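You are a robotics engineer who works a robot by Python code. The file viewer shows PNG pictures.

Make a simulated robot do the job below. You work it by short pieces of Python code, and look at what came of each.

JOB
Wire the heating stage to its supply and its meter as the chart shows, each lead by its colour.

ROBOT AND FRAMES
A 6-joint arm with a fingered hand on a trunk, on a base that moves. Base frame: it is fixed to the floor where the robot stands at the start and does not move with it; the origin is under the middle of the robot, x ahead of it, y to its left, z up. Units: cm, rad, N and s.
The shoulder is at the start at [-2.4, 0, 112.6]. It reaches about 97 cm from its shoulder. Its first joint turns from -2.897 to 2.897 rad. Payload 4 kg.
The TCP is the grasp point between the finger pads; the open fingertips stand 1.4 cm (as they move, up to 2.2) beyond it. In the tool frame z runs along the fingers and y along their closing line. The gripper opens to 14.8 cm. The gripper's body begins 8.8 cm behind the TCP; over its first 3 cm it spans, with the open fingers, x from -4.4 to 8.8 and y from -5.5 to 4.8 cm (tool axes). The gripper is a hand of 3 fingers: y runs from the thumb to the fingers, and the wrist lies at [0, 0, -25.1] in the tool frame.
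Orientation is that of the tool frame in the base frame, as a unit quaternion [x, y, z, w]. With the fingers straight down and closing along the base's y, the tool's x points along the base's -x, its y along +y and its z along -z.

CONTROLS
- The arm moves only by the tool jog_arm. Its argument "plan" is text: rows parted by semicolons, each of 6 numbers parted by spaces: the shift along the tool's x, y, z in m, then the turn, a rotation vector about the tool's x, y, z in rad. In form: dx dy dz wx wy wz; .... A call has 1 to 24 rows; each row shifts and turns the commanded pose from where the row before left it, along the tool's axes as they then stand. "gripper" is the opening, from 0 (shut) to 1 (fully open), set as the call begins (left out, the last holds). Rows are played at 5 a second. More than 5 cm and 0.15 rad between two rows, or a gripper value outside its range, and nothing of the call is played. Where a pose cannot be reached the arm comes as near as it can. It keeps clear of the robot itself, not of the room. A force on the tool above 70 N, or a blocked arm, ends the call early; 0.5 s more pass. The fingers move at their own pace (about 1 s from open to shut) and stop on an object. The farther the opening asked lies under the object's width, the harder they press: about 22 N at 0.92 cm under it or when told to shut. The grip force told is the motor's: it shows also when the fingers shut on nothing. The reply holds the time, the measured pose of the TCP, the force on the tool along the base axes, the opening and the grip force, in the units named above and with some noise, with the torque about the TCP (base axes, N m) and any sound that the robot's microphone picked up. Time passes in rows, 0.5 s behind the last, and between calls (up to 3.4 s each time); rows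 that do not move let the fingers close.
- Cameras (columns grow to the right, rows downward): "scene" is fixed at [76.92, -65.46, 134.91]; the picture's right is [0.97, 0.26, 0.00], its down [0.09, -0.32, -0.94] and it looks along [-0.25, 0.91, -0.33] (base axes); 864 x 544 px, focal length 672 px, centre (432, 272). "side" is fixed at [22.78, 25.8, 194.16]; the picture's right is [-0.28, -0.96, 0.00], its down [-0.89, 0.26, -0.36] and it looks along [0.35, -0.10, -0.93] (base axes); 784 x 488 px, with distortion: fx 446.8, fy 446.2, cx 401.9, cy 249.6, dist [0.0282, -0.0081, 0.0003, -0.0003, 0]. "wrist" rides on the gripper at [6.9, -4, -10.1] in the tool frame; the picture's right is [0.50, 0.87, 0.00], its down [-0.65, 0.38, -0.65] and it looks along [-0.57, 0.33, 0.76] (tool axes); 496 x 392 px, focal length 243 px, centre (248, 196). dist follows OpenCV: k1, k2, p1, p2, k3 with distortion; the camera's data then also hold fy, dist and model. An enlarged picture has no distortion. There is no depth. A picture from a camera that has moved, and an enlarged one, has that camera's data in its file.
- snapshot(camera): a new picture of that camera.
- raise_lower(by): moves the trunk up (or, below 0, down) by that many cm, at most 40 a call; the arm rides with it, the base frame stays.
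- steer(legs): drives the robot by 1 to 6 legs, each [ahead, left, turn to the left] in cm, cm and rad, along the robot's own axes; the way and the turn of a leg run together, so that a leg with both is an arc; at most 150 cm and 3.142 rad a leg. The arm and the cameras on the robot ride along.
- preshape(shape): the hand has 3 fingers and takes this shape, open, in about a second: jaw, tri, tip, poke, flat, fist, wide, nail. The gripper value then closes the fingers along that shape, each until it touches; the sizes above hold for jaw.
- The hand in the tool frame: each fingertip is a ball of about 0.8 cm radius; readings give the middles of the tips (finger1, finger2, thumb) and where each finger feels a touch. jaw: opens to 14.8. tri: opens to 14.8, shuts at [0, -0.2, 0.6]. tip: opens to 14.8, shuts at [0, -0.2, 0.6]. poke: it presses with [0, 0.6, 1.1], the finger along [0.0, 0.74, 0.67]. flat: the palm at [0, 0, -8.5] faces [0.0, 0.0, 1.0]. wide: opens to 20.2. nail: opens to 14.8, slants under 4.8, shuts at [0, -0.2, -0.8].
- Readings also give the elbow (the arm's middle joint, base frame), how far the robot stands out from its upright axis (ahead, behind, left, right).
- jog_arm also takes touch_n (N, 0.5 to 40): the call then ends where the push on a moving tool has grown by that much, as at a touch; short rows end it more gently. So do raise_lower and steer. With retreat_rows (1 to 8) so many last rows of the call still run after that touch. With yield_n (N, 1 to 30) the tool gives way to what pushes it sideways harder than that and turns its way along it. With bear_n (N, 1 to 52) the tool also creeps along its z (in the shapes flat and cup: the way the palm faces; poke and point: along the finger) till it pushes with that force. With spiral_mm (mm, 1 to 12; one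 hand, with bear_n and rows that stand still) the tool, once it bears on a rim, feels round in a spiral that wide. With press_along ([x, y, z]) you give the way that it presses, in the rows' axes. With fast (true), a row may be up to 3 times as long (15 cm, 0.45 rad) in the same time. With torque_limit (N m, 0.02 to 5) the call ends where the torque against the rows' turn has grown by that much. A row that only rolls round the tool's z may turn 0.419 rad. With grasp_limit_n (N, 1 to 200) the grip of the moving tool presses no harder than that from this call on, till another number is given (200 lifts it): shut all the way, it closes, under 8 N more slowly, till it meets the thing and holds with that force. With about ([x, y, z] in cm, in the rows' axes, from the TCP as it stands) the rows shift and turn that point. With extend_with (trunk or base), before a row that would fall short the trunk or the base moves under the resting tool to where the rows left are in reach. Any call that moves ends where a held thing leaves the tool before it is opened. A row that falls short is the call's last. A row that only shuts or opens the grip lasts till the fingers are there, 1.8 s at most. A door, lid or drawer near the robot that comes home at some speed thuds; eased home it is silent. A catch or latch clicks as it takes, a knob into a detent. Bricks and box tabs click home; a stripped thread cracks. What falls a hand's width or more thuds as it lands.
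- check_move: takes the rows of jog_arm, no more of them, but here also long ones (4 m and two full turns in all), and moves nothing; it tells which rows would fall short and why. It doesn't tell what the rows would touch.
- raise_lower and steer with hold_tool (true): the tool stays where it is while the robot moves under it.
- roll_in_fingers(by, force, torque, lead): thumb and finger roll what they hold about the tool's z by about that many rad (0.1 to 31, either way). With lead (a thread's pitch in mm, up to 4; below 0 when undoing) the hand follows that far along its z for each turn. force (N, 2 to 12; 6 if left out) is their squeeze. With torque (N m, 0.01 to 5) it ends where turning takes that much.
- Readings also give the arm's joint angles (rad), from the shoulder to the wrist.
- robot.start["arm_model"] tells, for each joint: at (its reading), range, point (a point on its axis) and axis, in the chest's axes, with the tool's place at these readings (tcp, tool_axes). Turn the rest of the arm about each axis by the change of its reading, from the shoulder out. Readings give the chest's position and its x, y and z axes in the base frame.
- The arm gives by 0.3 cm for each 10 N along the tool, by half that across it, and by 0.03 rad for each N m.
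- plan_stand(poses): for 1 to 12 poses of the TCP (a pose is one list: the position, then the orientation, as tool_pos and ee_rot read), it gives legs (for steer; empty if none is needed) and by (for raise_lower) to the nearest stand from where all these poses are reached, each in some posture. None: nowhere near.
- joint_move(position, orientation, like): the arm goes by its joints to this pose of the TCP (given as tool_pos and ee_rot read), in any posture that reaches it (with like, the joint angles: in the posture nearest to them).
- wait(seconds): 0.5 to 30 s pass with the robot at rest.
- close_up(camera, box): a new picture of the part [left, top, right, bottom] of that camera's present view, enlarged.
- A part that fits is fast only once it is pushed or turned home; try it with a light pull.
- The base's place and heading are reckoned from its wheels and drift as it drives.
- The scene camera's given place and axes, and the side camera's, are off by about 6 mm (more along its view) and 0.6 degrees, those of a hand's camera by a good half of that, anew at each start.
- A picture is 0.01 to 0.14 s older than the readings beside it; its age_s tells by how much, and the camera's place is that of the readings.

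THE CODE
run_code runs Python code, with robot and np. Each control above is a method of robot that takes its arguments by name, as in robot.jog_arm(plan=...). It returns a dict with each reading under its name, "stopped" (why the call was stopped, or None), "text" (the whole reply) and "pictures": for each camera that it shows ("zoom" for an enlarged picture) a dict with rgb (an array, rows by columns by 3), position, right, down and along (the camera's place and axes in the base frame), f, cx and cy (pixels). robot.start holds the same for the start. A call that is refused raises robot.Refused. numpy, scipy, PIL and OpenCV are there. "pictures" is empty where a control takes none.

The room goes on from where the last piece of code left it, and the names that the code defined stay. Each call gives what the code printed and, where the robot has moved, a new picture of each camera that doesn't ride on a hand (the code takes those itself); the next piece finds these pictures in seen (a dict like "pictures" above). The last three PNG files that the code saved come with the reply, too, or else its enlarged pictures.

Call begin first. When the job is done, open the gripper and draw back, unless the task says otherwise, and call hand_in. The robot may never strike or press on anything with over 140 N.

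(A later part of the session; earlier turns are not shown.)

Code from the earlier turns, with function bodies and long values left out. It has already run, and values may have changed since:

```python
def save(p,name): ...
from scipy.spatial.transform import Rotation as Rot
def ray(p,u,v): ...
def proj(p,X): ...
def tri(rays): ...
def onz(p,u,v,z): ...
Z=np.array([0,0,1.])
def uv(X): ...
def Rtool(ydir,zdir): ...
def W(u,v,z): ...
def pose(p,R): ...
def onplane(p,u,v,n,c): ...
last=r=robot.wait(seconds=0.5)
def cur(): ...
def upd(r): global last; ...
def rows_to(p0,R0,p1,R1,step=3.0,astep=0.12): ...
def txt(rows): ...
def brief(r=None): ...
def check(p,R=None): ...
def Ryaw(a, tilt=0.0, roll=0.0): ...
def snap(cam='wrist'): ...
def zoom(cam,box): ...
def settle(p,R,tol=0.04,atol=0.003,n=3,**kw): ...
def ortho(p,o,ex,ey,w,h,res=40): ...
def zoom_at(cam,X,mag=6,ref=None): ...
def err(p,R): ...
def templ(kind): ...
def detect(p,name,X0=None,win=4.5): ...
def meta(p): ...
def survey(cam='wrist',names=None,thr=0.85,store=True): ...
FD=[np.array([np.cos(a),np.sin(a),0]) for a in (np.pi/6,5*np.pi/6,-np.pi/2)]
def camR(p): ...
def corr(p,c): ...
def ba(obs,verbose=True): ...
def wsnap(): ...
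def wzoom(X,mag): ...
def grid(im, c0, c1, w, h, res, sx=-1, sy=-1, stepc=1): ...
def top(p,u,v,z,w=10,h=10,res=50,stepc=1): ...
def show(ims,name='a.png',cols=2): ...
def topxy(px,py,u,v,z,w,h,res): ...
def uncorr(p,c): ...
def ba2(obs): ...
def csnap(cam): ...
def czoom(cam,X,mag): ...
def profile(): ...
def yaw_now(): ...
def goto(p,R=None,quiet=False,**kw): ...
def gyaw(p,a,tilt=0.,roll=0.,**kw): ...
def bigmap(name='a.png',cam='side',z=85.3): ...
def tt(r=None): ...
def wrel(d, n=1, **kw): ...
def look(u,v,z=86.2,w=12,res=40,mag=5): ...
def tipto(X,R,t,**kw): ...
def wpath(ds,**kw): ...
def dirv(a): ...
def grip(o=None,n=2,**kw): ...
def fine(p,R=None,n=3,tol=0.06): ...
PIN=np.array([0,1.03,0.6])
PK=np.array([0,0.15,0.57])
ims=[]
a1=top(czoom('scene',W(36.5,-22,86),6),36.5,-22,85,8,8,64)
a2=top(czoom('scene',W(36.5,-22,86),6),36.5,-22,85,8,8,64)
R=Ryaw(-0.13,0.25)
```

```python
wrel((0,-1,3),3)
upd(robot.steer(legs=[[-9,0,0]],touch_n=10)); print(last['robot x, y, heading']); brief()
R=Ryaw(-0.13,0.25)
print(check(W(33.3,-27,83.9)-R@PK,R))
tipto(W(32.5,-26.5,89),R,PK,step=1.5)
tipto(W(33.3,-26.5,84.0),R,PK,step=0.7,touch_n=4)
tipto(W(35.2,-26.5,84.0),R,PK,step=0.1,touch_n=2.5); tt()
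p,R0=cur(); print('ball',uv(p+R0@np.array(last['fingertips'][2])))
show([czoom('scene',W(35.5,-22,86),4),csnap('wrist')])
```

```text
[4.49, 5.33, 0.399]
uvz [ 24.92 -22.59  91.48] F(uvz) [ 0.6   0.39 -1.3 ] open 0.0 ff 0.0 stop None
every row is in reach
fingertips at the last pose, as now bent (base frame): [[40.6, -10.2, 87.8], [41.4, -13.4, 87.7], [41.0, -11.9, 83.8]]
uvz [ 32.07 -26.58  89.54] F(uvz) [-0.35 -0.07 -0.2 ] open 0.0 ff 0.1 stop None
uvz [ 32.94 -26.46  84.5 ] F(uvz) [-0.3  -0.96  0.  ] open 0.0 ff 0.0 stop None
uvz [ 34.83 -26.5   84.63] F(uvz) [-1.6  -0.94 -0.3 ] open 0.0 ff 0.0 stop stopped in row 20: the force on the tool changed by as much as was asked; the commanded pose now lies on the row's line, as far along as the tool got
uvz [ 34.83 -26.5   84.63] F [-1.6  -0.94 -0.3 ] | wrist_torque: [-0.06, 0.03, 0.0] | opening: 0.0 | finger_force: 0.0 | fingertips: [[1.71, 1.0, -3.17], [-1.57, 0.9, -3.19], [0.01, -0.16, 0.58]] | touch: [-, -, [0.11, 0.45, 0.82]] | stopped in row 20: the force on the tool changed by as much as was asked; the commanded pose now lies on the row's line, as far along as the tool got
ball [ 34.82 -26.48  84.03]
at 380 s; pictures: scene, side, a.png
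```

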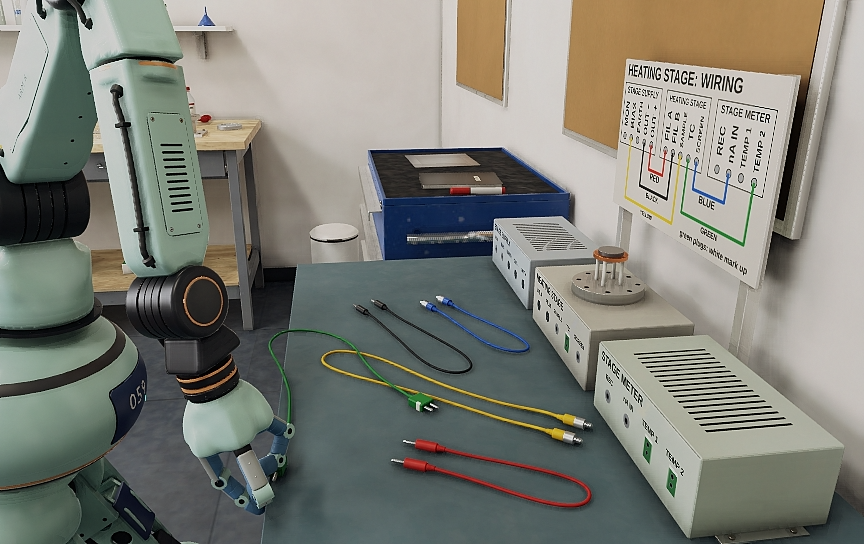

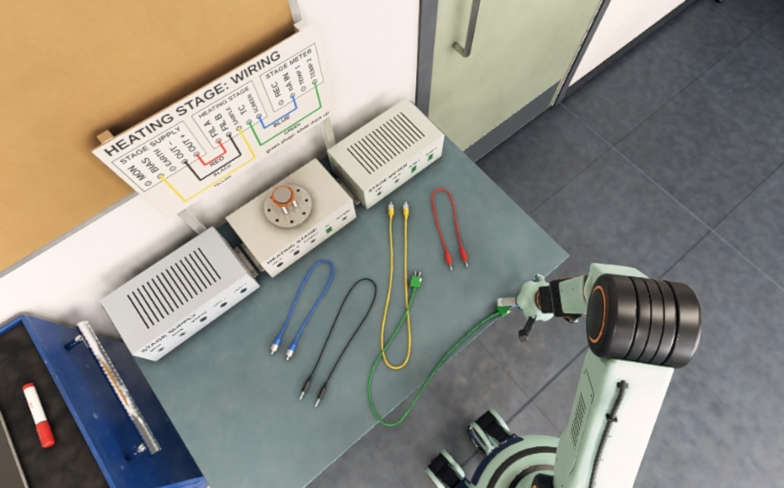

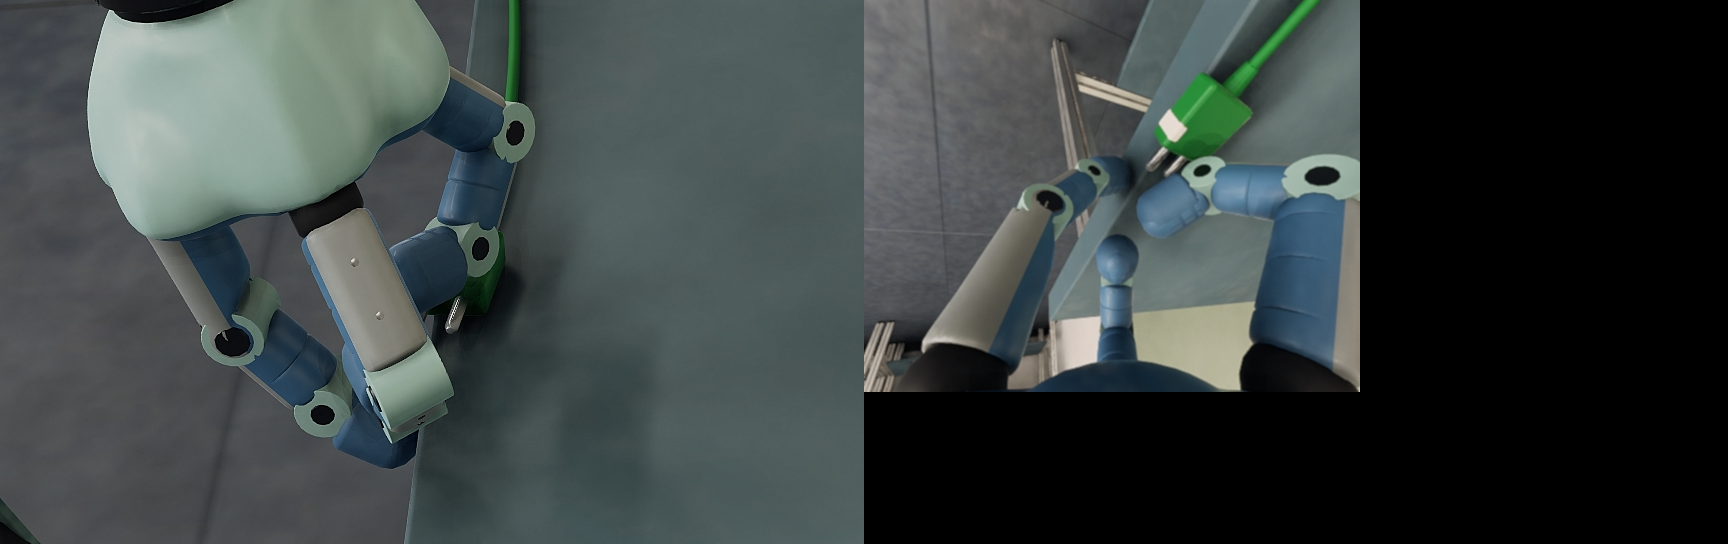

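```python
wrel((-2.5,0,0),4)
tipto(W(32.4,-21.3,83.85),R,PK,step=1)
tipto(W(34.55,-21.55,83.85),R,PK,step=0.25,touch_n=3)
def ball(i=2):
    p,R0=cur(); return uv(p+R0@PK)
print(ball())
def arcpt(b,Pu,d=2.3,rho=0.8):
    b=np.radians(b); return Pu-d*np.cos(b)-rho*np.sin(b), 85+d*np.sin(b)-rho*np.cos(b)
def along(pts,v,sub=2):
    c=ball(); ds=[]
    for u_,z_ in pts:
        t=np.array([u_,v,z_]); ds+=[W(*(t-c))/sub]*sub; c=t
    wpath(ds)
ims=[czoom('wrist',W(36,-22,86),1.8)]
for bs in ([0,10,20],[30,40]):
    along([arcpt(b,37.05) for b in bs],-21.6); print(ball()); tt(); ims.append(czoom('wrist',W(36,-22,86),1.8))
ims.append(czoom('scene',W(36,-22,86),6))
show(ims)
```

```text
uvz [ 32.14 -21.17  84.63] F(uvz) [ 0.08  0.18 -0.2 ] open 0.0 ff 0.0 stop None
uvz [ 34.08 -21.64  84.36] F(uvz) [-0.04 -0.09  0.8 ] open 0.0 ff 0.1 stop None
[ 34.37 -21.68  83.84]
[ 34.63 -21.68  84.97]
uvz [ 34.34 -21.64  85.49] F [-0.64  0.28 -0.8 ] | wrist_torque: [0.01, -0.03, 0.02] | opening: 0.0 | finger_force: 0.1 | fingertips: [[1.71, 1.0, -3.17], [-1.57, 0.9, -3.19], [0.01, 0.0, 0.58]]
[ 35.02 -21.57  85.88]
uvz [ 34.74 -21.53  86.4 ] F [-0.01 -0.54  0.  ] | wrist_torque: [0.0, 0.01, 0.0] | opening: 0.0 | finger_force: 0.1 | fingertips: [[1.71, 1.0, -3.17], [-1.57, 0.9, -3.19], [0.01, 0.0, 0.58]]
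at 387 s; pictures: scene, side, a.png
```

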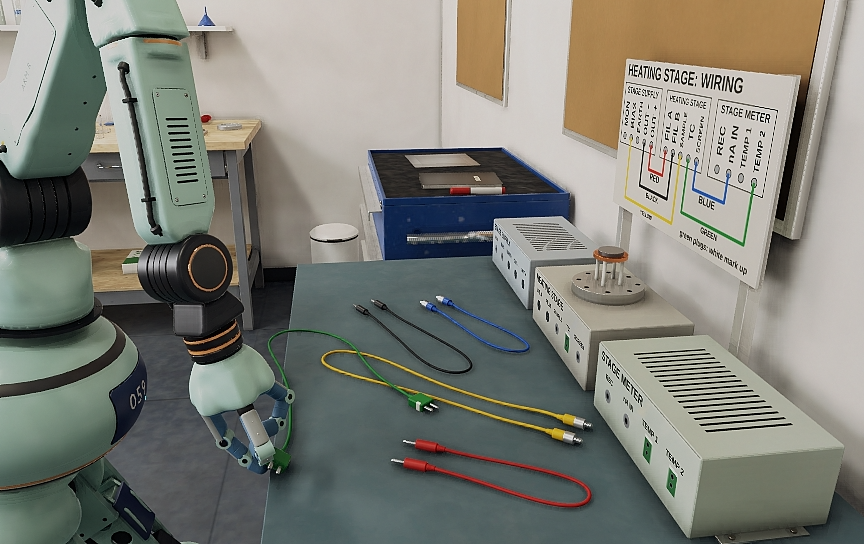

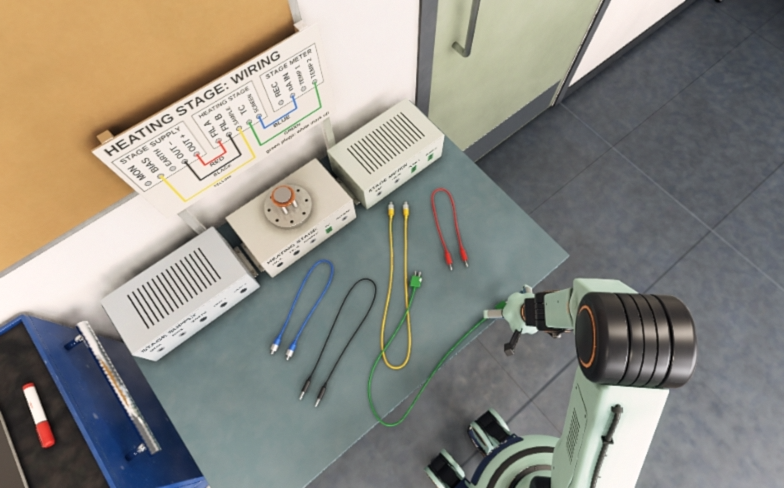

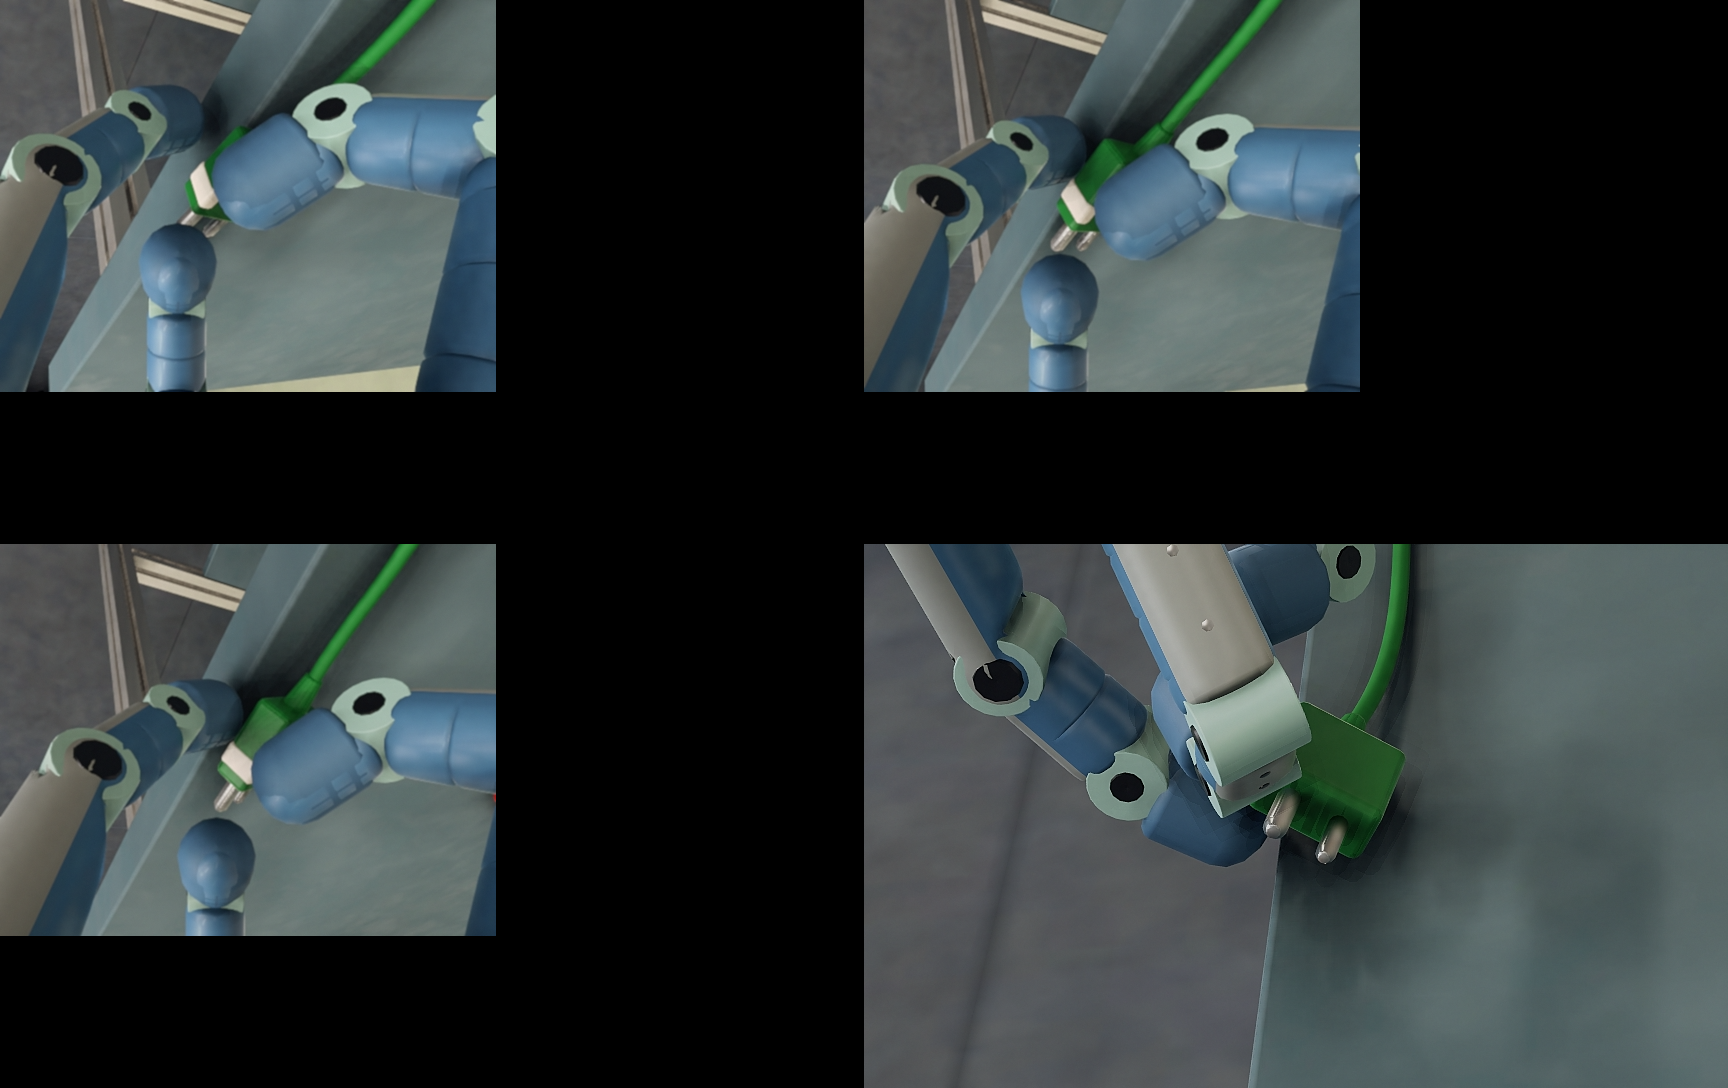

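```python
ims=[]
for bs in ([45,55],[62,70],[78,86]):
    along([arcpt(b,37.3,2.1) for b in bs],-21.6); print(ball()); ims.append(czoom('scene',W(36.5,-22,86),6))
ims.append(czoom('wrist',W(36,-22,86),1.8))
show(ims)
```

```text
[ 35.29 -21.56  86.23]
[ 35.79 -21.58  86.59]
[ 36.32 -21.55  87.1 ]
at 390 s; pictures: scene, side, a.png
```

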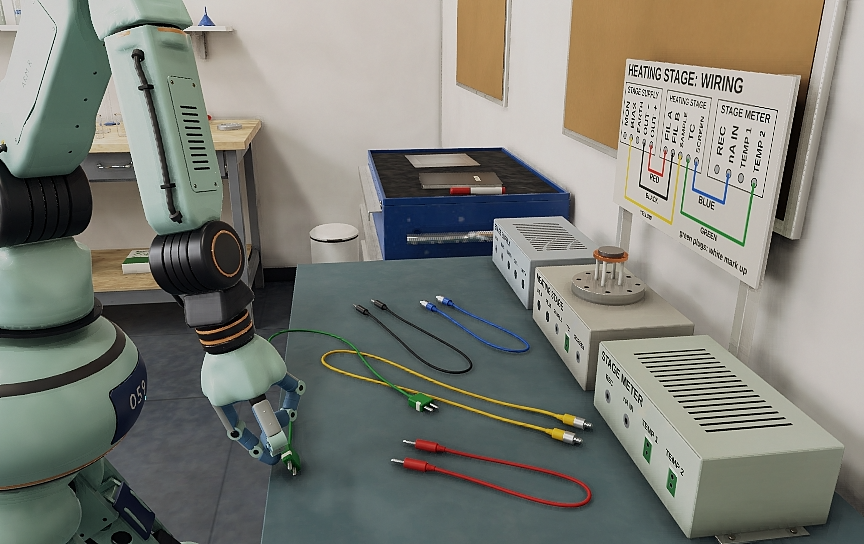

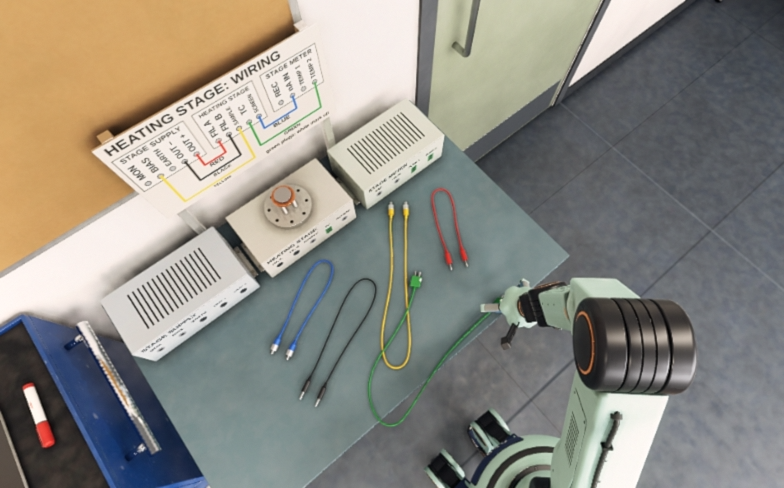

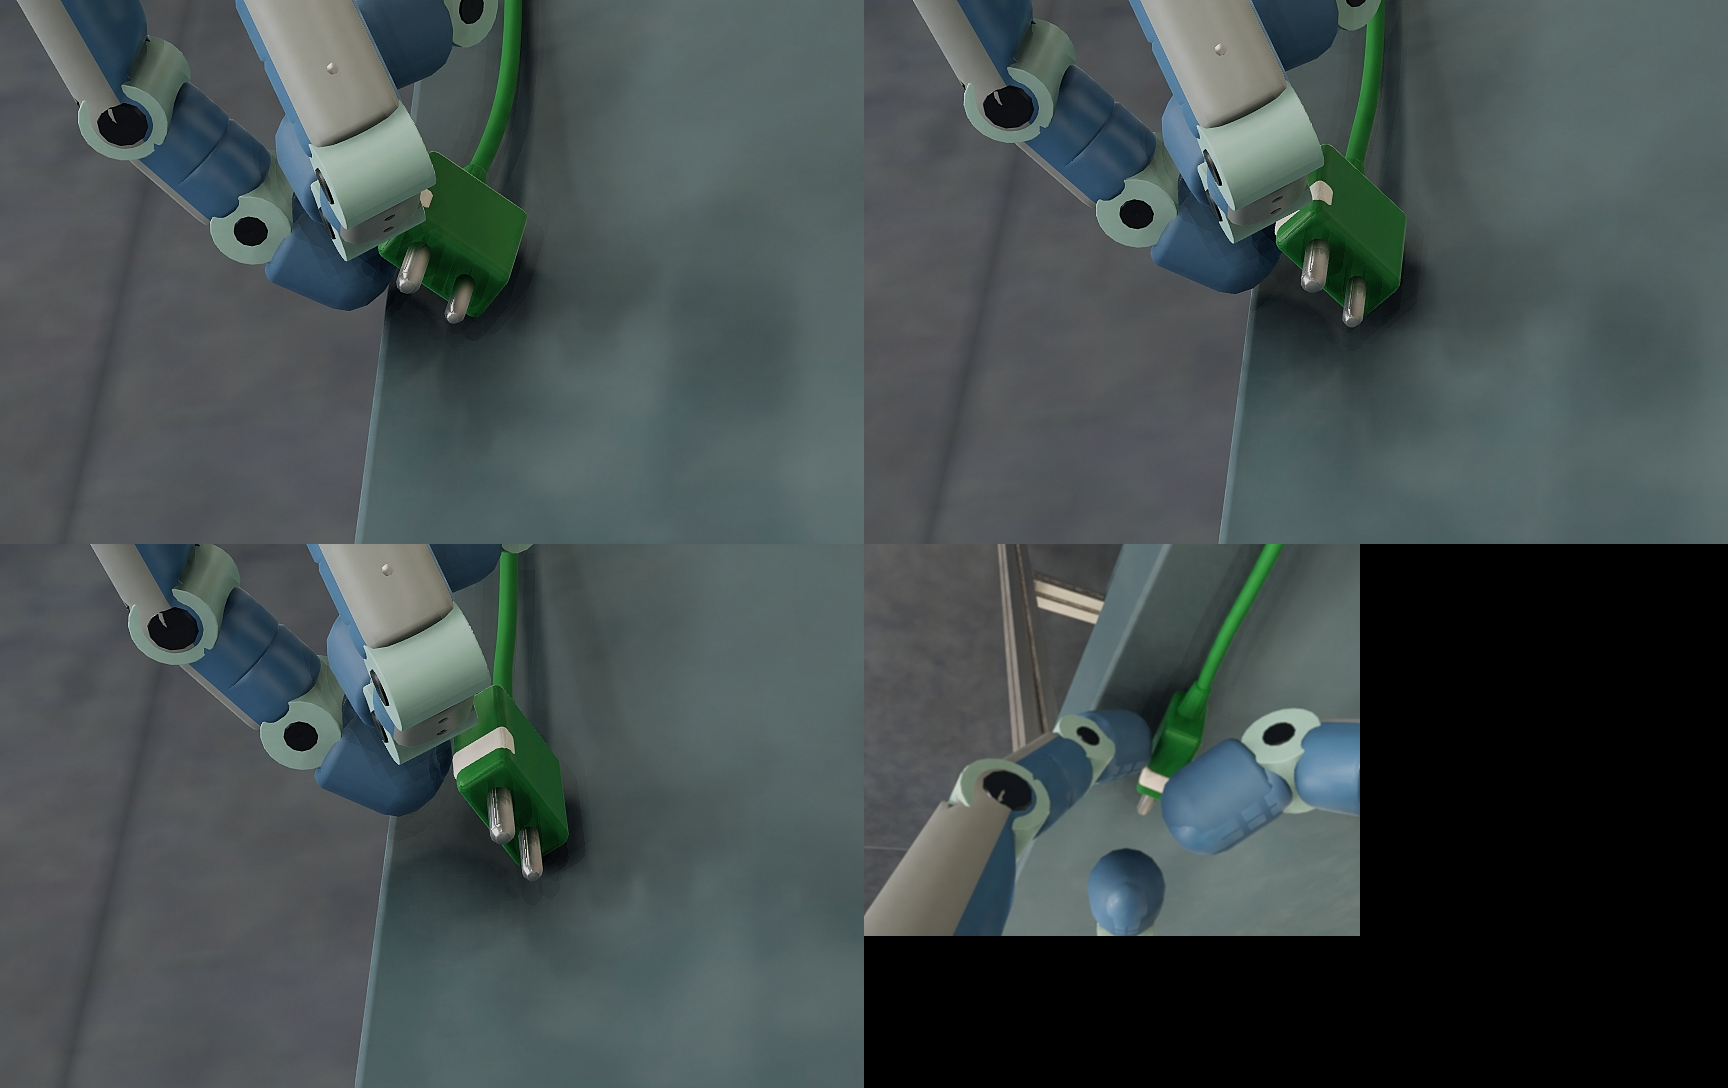

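```python
ims=[]
for i in range(3):
    wrel((0.35,0,0),3); print(ball()); ims.append(czoom('scene',W(37.5,-22,86),6))
ims.append(czoom('wrist',W(38,-22,86),1.8))
show(ims)
```

```text
[ 36.63 -21.58  87.1 ]
[ 37.01 -21.62  87.03]
[ 37.44 -21.62  87.15]
at 393 s; pictures: scene, side, a.png
```

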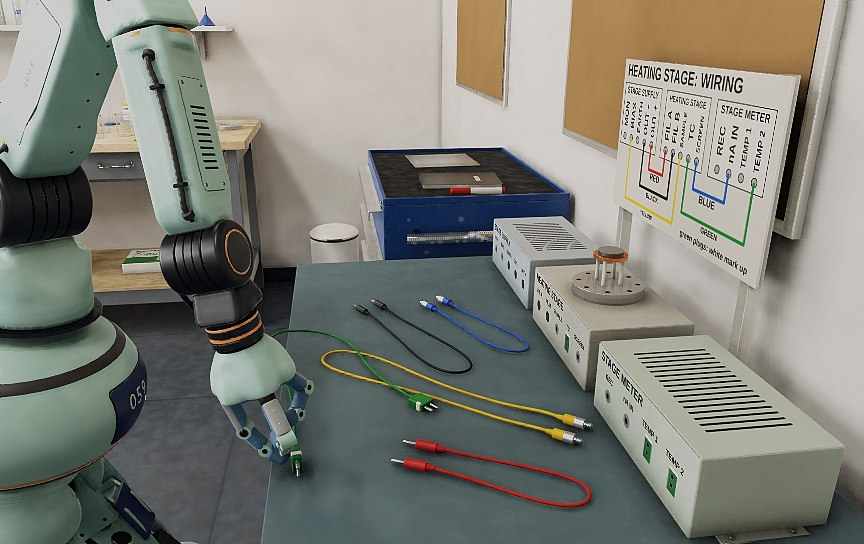

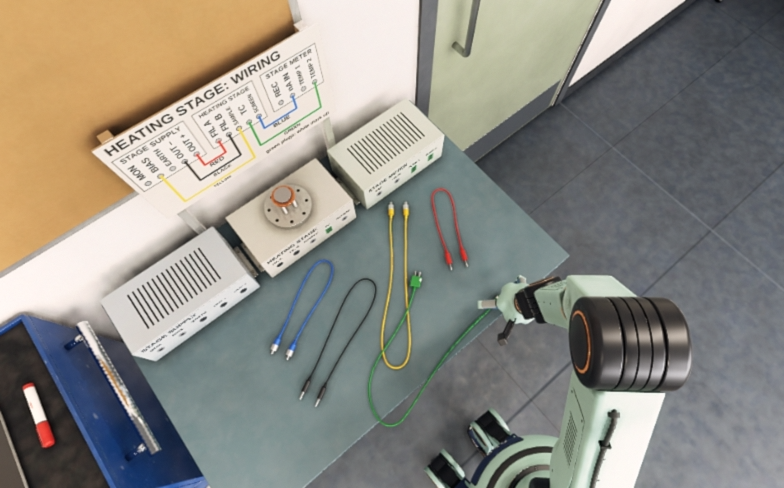

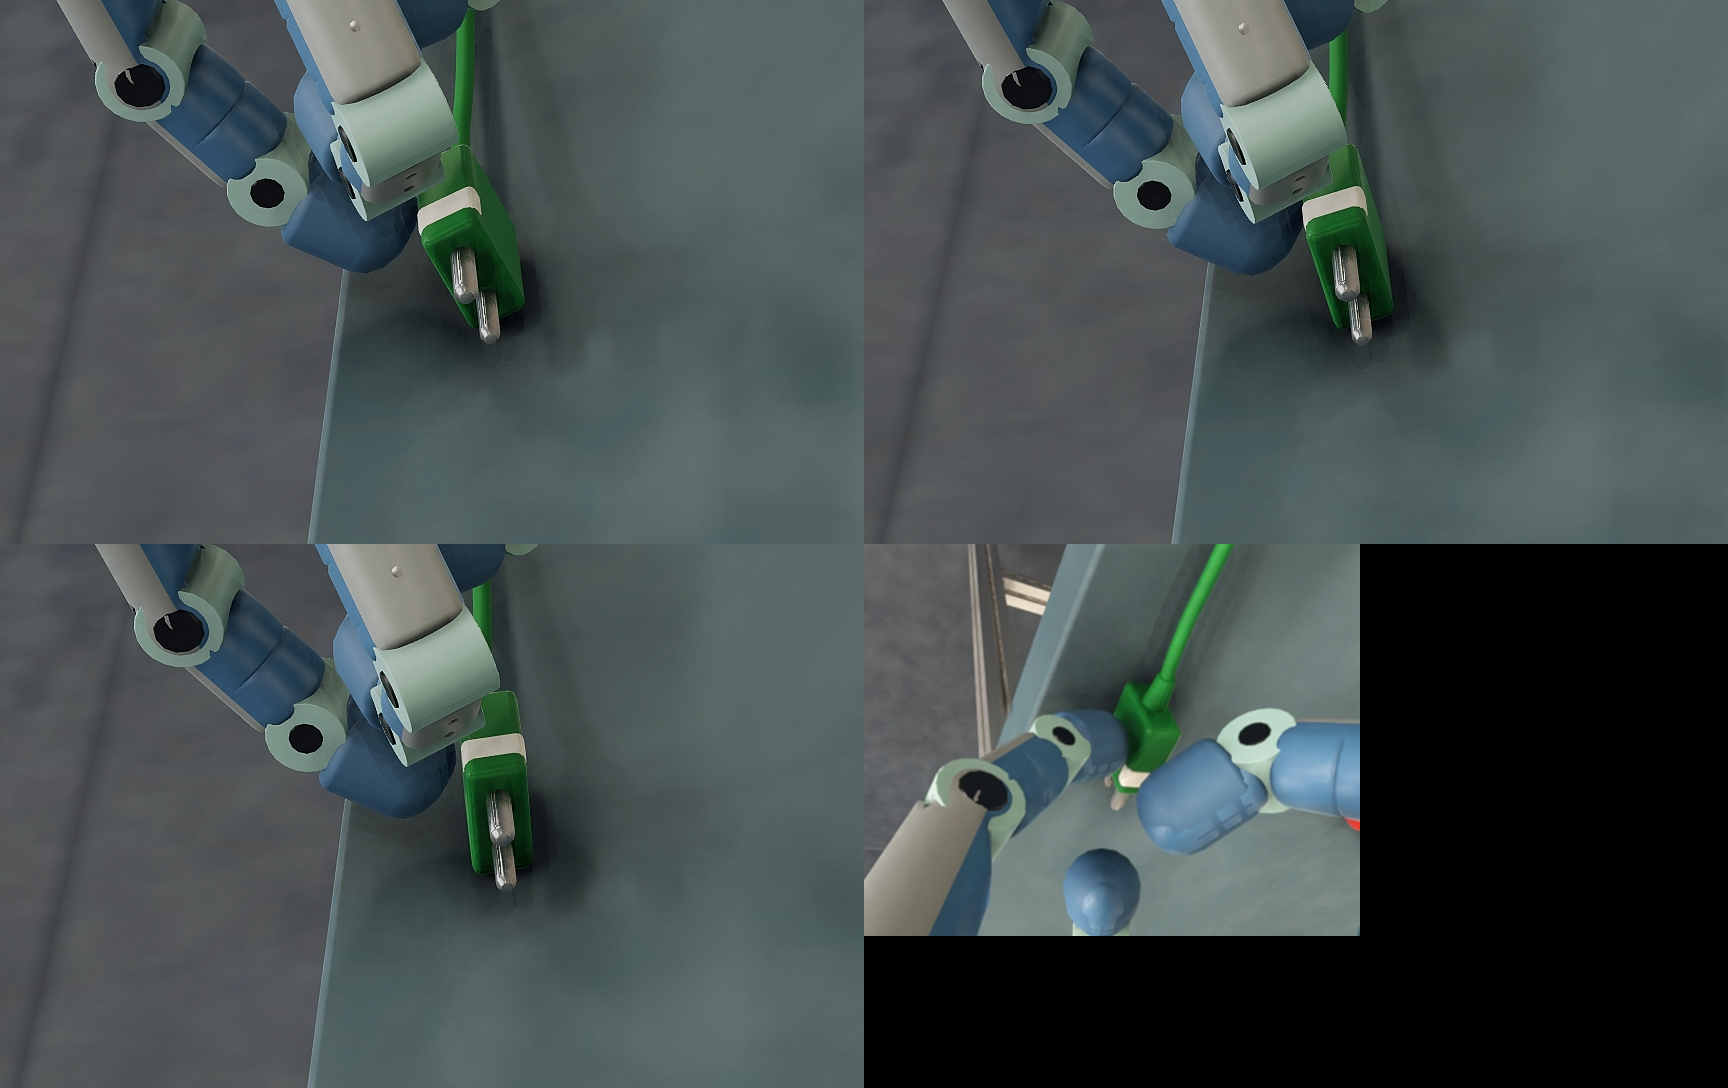

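```python
ims=[]
wrel((0.1,0,0),1); upd(robot.wait(seconds=2)); ims.append(czoom('scene',W(37.5,-22,86),6))
for i in range(2):
    wrel((-0.3,0,0),3); print(ball()); ims.append(czoom('scene',W(37.5,-22,86),6))
upd(robot.wait(seconds=2)); ims.append(czoom('scene',W(37.5,-22,86),6))
show([np.asarray(i['rgb'])[60:480,200:700] for i in ims])
```

```text
[ 37.3  -21.62  87.04]
[ 36.93 -21.63  87.06]
at 399 s; pictures: scene, side, a.png
```

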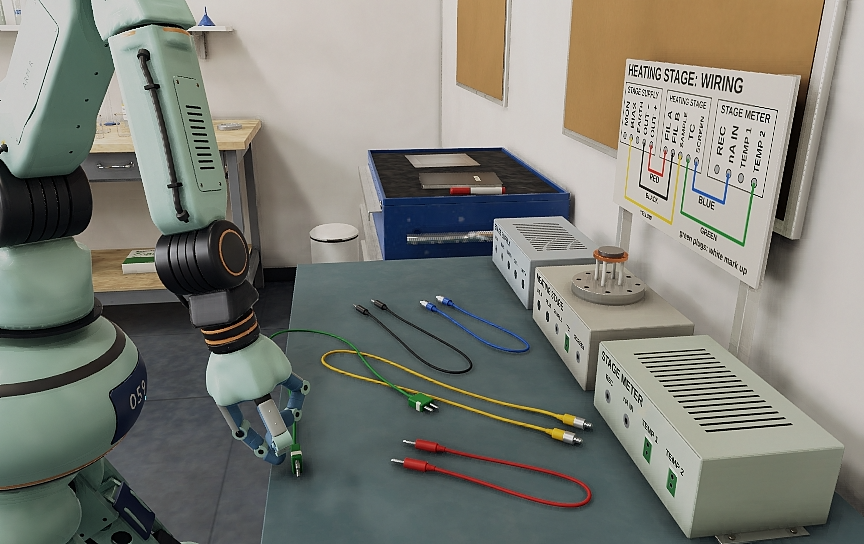

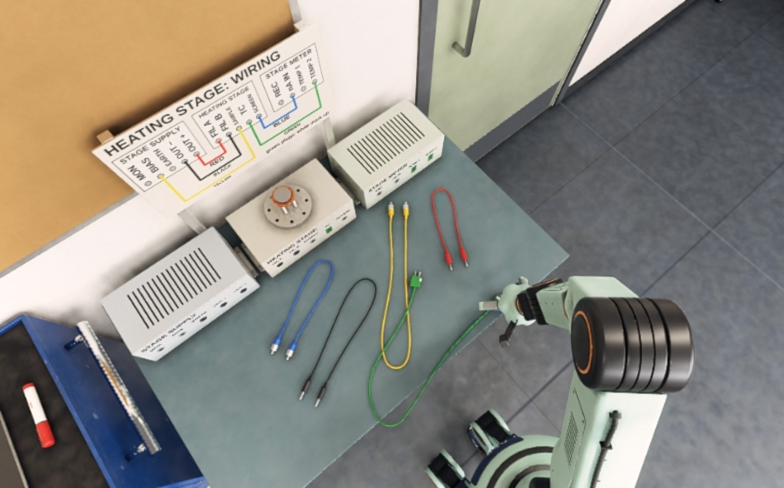

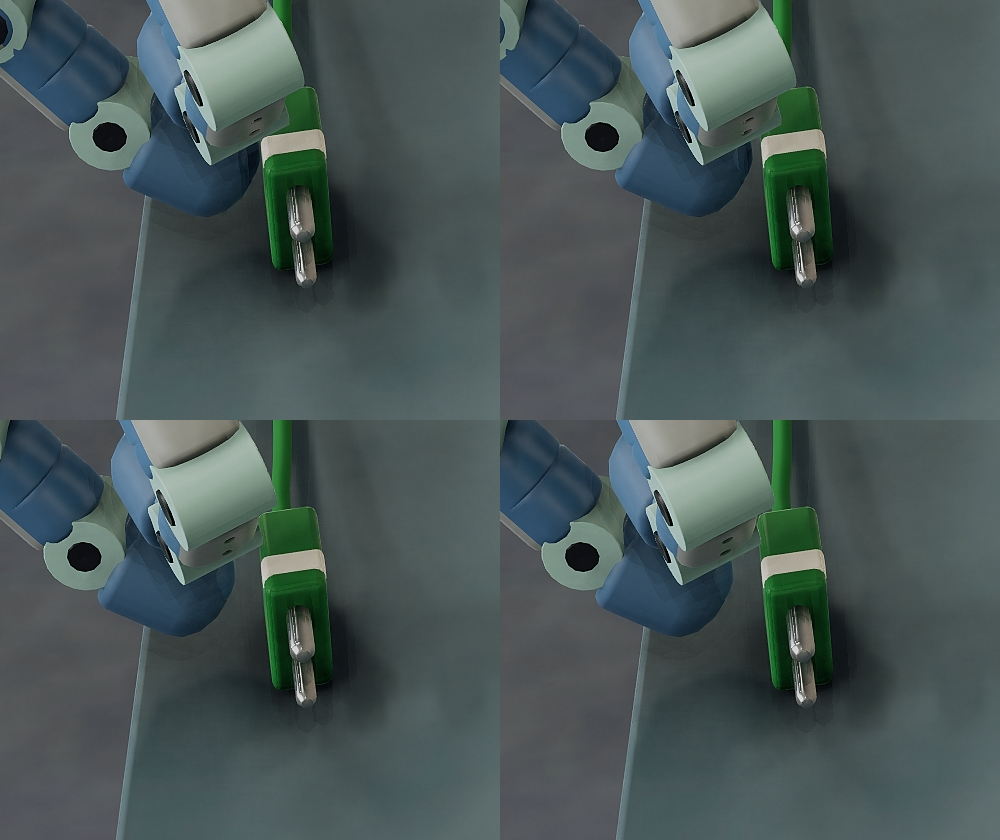

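```python
wrel((-2,0,0.5),3); wrel((0,0,6),3)
AM=robot.start['arm_model']; JI=[0,1,3,4,5,6]
AX=np.array(AM['axis']);PT=np.array(AM['point']);AT=np.array(AM['at']);RG=np.array(AM['range'])
def chest():
    return np.array(last['chest position'],float),np.array(last['chest axes'],float)
def fk(q,ch=None,frames=False):
    cp,ca=ch or chest(); Rr=np.eye(3); t=np.zeros(3); Jp=[];Ja=[]
    for i in JI:
        a=AX[i]/np.linalg.norm(AX[i]); Jp.append(Rr@PT[i]+t); Ja.append(Rr@a)
        Ri=Rot.from_rotvec(a*(q[i]-AT[i])).as_matrix(); t=t+Rr@(PT[i]-Ri@PT[i]); Rr=Rr@Ri
    C=ca.T
    p=cp+C@(Rr@np.array(AM['tcp'])+t); R=C@Rr@np.array(AM['tool_axes']).T
    if frames: return p,R,np.array([cp+C@x for x in Jp]),np.array([C@x for x in Ja])
    return p,R
p,R=fk(last['joint angles']); print(p,cur()[0],np.abs(R-cur()[1]).max())
def ik(p,R,q,ch=None):
    q=np.array(q,float)
    for it in range(60):
        p0,R0,Jp,Ja=fk(q,ch,True)
        e=np.r_[(p-p0)/30,Rot.from_matrix(R@R0.T).as_rotvec()]
        if np.linalg.norm(e)<1e-4: break
        J=np.vstack([np.cross(Ja,p0-Jp).T/30,Ja.T])
        dq=J.T@np.linalg.solve(J@J.T+1e-4*np.eye(6),e); dq*=min(1,0.3/abs(dq).max()); q[JI]+=dq
    return q,np.linalg.norm(e)
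def simpath(way,q=None,ch=None,verbose=True):
    q=np.array(last['joint angles'] if q is None else q,float); p0,R0=fk(q,ch); ok=True
    R0=Rot.from_matrix(R0).as_matrix()
    for p1,R1 in way:
        rv=Rot.from_matrix(R0.T@R1).as_rotvec(); n=int(max(2,np.linalg.norm(p1-p0)/2,np.linalg.norm(rv)/0.08)); mx=0;m6=9;bad=set()
        for i in range(1,n+1):
            qn,e=ik(p0+(p1-p0)*i/n,R0@Rot.from_rotvec(rv*i/n).as_matrix(),q,ch); mx=max(mx,abs(qn-q).max()); q=qn; m6=min(m6,abs(q[5]))
            if e>2e-3: bad.add('reach')
            for j in JI:
                if not RG[j,0]+.02<q[j]<RG[j,1]-.02: bad.add(j)
        ok&=not bad
        if verbose: print(uv(p1),'q',q[JI],'maxstep %.2f min|q6| %.2f'%(mx,m6),bad or '')
        p0,R0=p1,R1
    return q,ok
def Rg(h,al,roll=0.):
    # pencil grip: finger1 on top, plug heading h, hand leaning back by al
    d=dirv(h); side=np.cross(Z,d)
    return Rot.from_rotvec(d*roll).as_matrix()@Rot.from_rotvec(-side*al).as_matrix()@Ryaw(h-np.pi/3)
def pinch(r): return -0.5*r*FD[0]+np.array([0,0,0.58])
AL=np.radians(55)
print(uv(Rg(0,AL)[:,2]),uv(Rg(0,AL)@FD[0]))
hB=-1.68
simpath([(W(38,-22,96),Ryaw(-1.4)),(W(38,-22,96),Ryaw(hB-np.pi/3)),(W(38.7,-21,92),Rg(hB,AL)),(W(38.7,-21,86.5),Rg(hB,AL)),(W(45,-30,92),Rg(-1.1,AL)),(W(58,-35,92),Rg(-0.4,AL)),(W(70,-35,89),Rg(0,AL)),(W(77.5,-35,89),Rg(0,AL))])
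```

```text
[40.33 -6.3  94.  ] [40.32 -6.31 94.12] 0.0021039678936210513
[ 0.82  0.   -0.57] [0.57 0.   0.82]
[ 38. -22.  96.] q [0.64 0.3  2.09 0.12 0.65 0.66] maxstep 0.17 min|q6| 0.34 
[ 38. -22.  96.] q [0.64 0.3  2.09 0.12 0.65 1.98] maxstep 0.08 min|q6| 0.65 
[ 38.7 -21.   92. ] q [ 0.08  0.58  2.26 -1.43  0.96  3.97] maxstep 0.27 min|q6| 0.48 {6}
[ 38.7 -21.   86.5] q [ 0.08  0.74  2.22 -1.5   0.95  4.11] maxstep 0.08 min|q6| 0.95 {6}
[ 45. -30.  92.] q [ 0.42  0.57  2.33 -2.42  0.83  4.13] maxstep 0.15 min|q6| 0.83 {6}
[ 58. -35.  92.] q [ 0.69  0.7   1.96 -3.64  0.63  4.49] maxstep 0.18 min|q6| 0.63 {4, 6}
[ 70. -35.  89.] q [ 0.68  0.97  1.41 -4.42  0.62  5.03] maxstep 0.14 min|q6| 0.60 {4, 6}
[ 77.5 -35.   89. ] q [ 0.61  1.11  1.08 -4.65  0.53  5.36] maxstep 0.13 min|q6| 0.53 {4, 6}
at 401 s; pictures: scene, side
```

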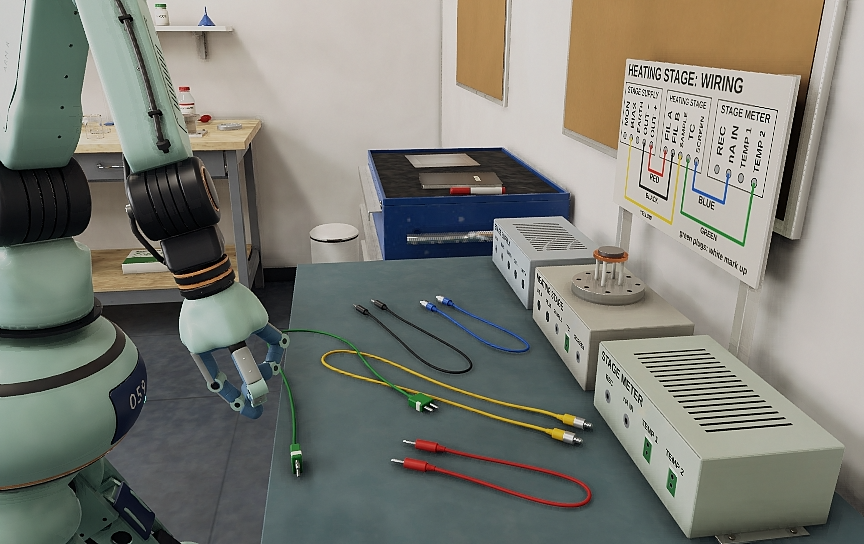

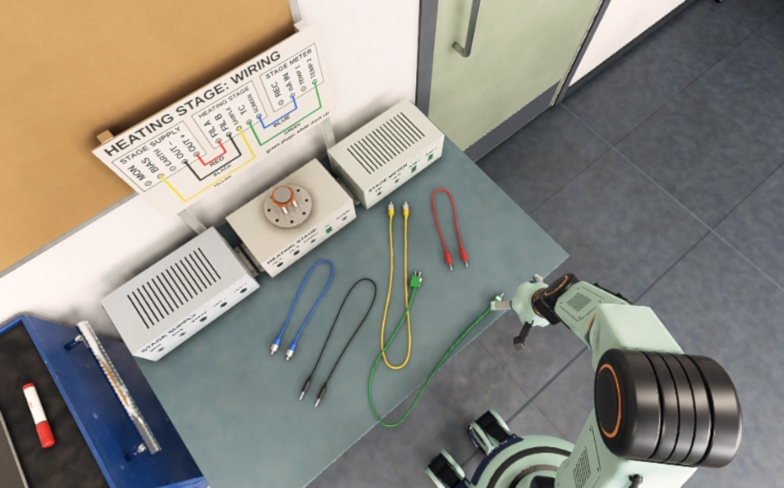

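```python
upd(robot.preshape(shape='jaw')); grip(3.0)
gyaw(W(46,-20,112),-0.6)
def jmove(p,R,like):
    q,e=ik(p,R,like); print('target q',q[JI],e)
    r=upd(robot.joint_move(position=[float(x) for x in p],orientation=[float(x) for x in Rot.from_matrix(R).as_quat()],like=[float(x) for x in q])); brief(); print(r['joint angles'])
jmove(W(48,-24,108),Rg(-1.2,AL),[0.2,0.3,0,2.2,1.4,-0.7,1.0])
simpath([(W(38.7,-20,92),Rg(hB,AL)),(W(38.7,-21,86.5),Rg(hB,AL)),(W(45,-30,92),Rg(-1.1,AL)),(W(58,-35,92),Rg(-0.4,AL)),(W(70,-35,89),Rg(0,AL)),(W(77.5,-35,89),Rg(0,AL))])
```

```text
uvz [ 45.86 -19.93 111.78] F(uvz) [-0.07 -0.41  0.4 ] open 3.06 ff 0.1 stop None
target q [ 0.21  0.16  2.24  1.53 -0.73  0.27] 1.3726068239964208e-06
uvz [ 48.01 -24.04 107.91] F(uvz) [-0.35 -0.07 -0.4 ] open 3.07 ff 0.0 stop None
[0.211, 0.164, 0.0, 2.241, 1.529, -0.73, 0.267]
[ 38.7 -20.   92. ] q [ 0.06  0.58  2.26  1.74 -0.97  0.83] maxstep 0.07 min|q6| 0.78 
[ 38.7 -21.   86.5] q [ 0.08  0.74  2.22  1.64 -0.95  0.96] maxstep 0.08 min|q6| 0.95 
[ 45. -30.  92.] q [ 0.42  0.57  2.33  0.72 -0.83  0.99] maxstep 0.15 min|q6| 0.83 
[ 58. -35.  92.] q [ 0.69  0.7   1.96 -0.5  -0.63  1.35] maxstep 0.18 min|q6| 0.63 
[ 70. -35.  89.] q [ 0.68  0.97  1.4  -1.27 -0.62  1.89] maxstep 0.14 min|q6| 0.60 
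[ 77.5 -35.   89. ] q [ 0.61  1.11  1.08 -1.51 -0.53  2.22] maxstep 0.13 min|q6| 0.53
at 410 s; pictures: scene, side
```

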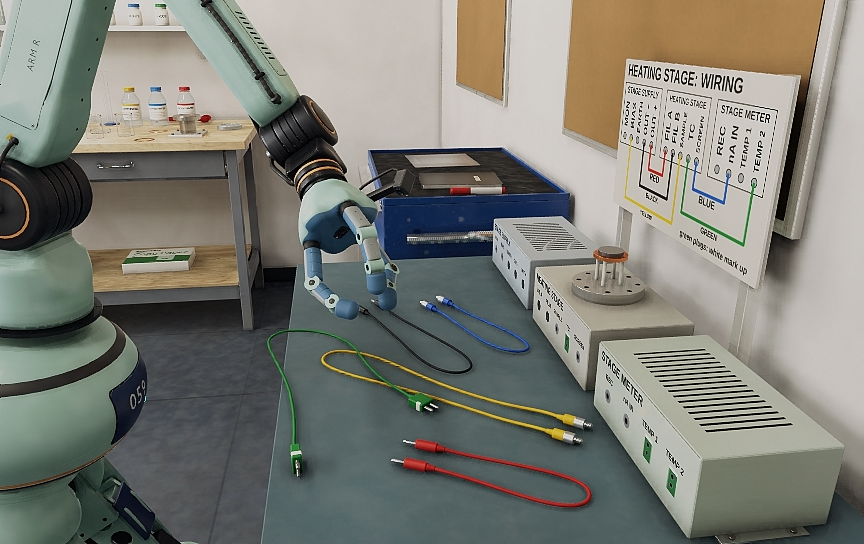

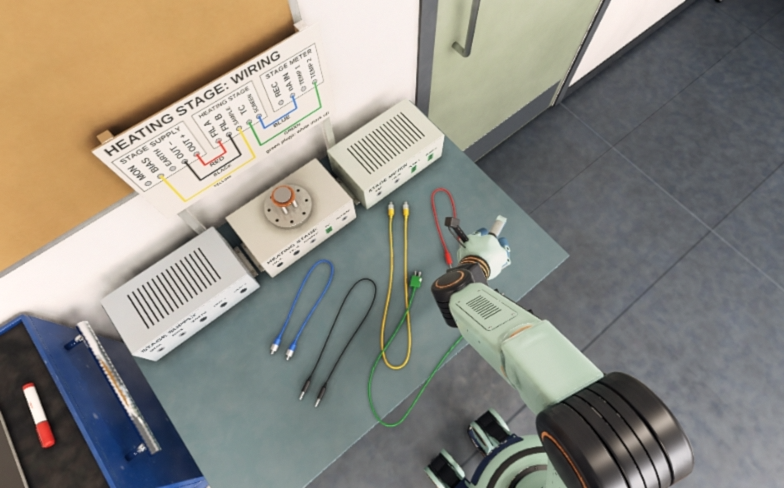

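```python
R=Rg(hB,AL)
tipto(W(38.8,-19,90.5),R,pinch(2.3),step=2); upd(robot.wait(seconds=.5))
p=czoom('wrist',W(38.8,-21.5,86.5),2.5)
show([p,top(p,38.8,-21.5,87.3,6,6,80),czoom('scene',W(38.8,-21.5,88),5),top(czoom('scene',W(38.8,-21.5,87),6),38.8,-21.5,87.3,6,6,80)])
```

```text
uvz [ 38.77 -19.22  91.85] F(uvz) [-0.18  0.08 -0.1 ] open 3.07 ff 0.2 stop None
at 413 s; pictures: scene, side, a.png
```

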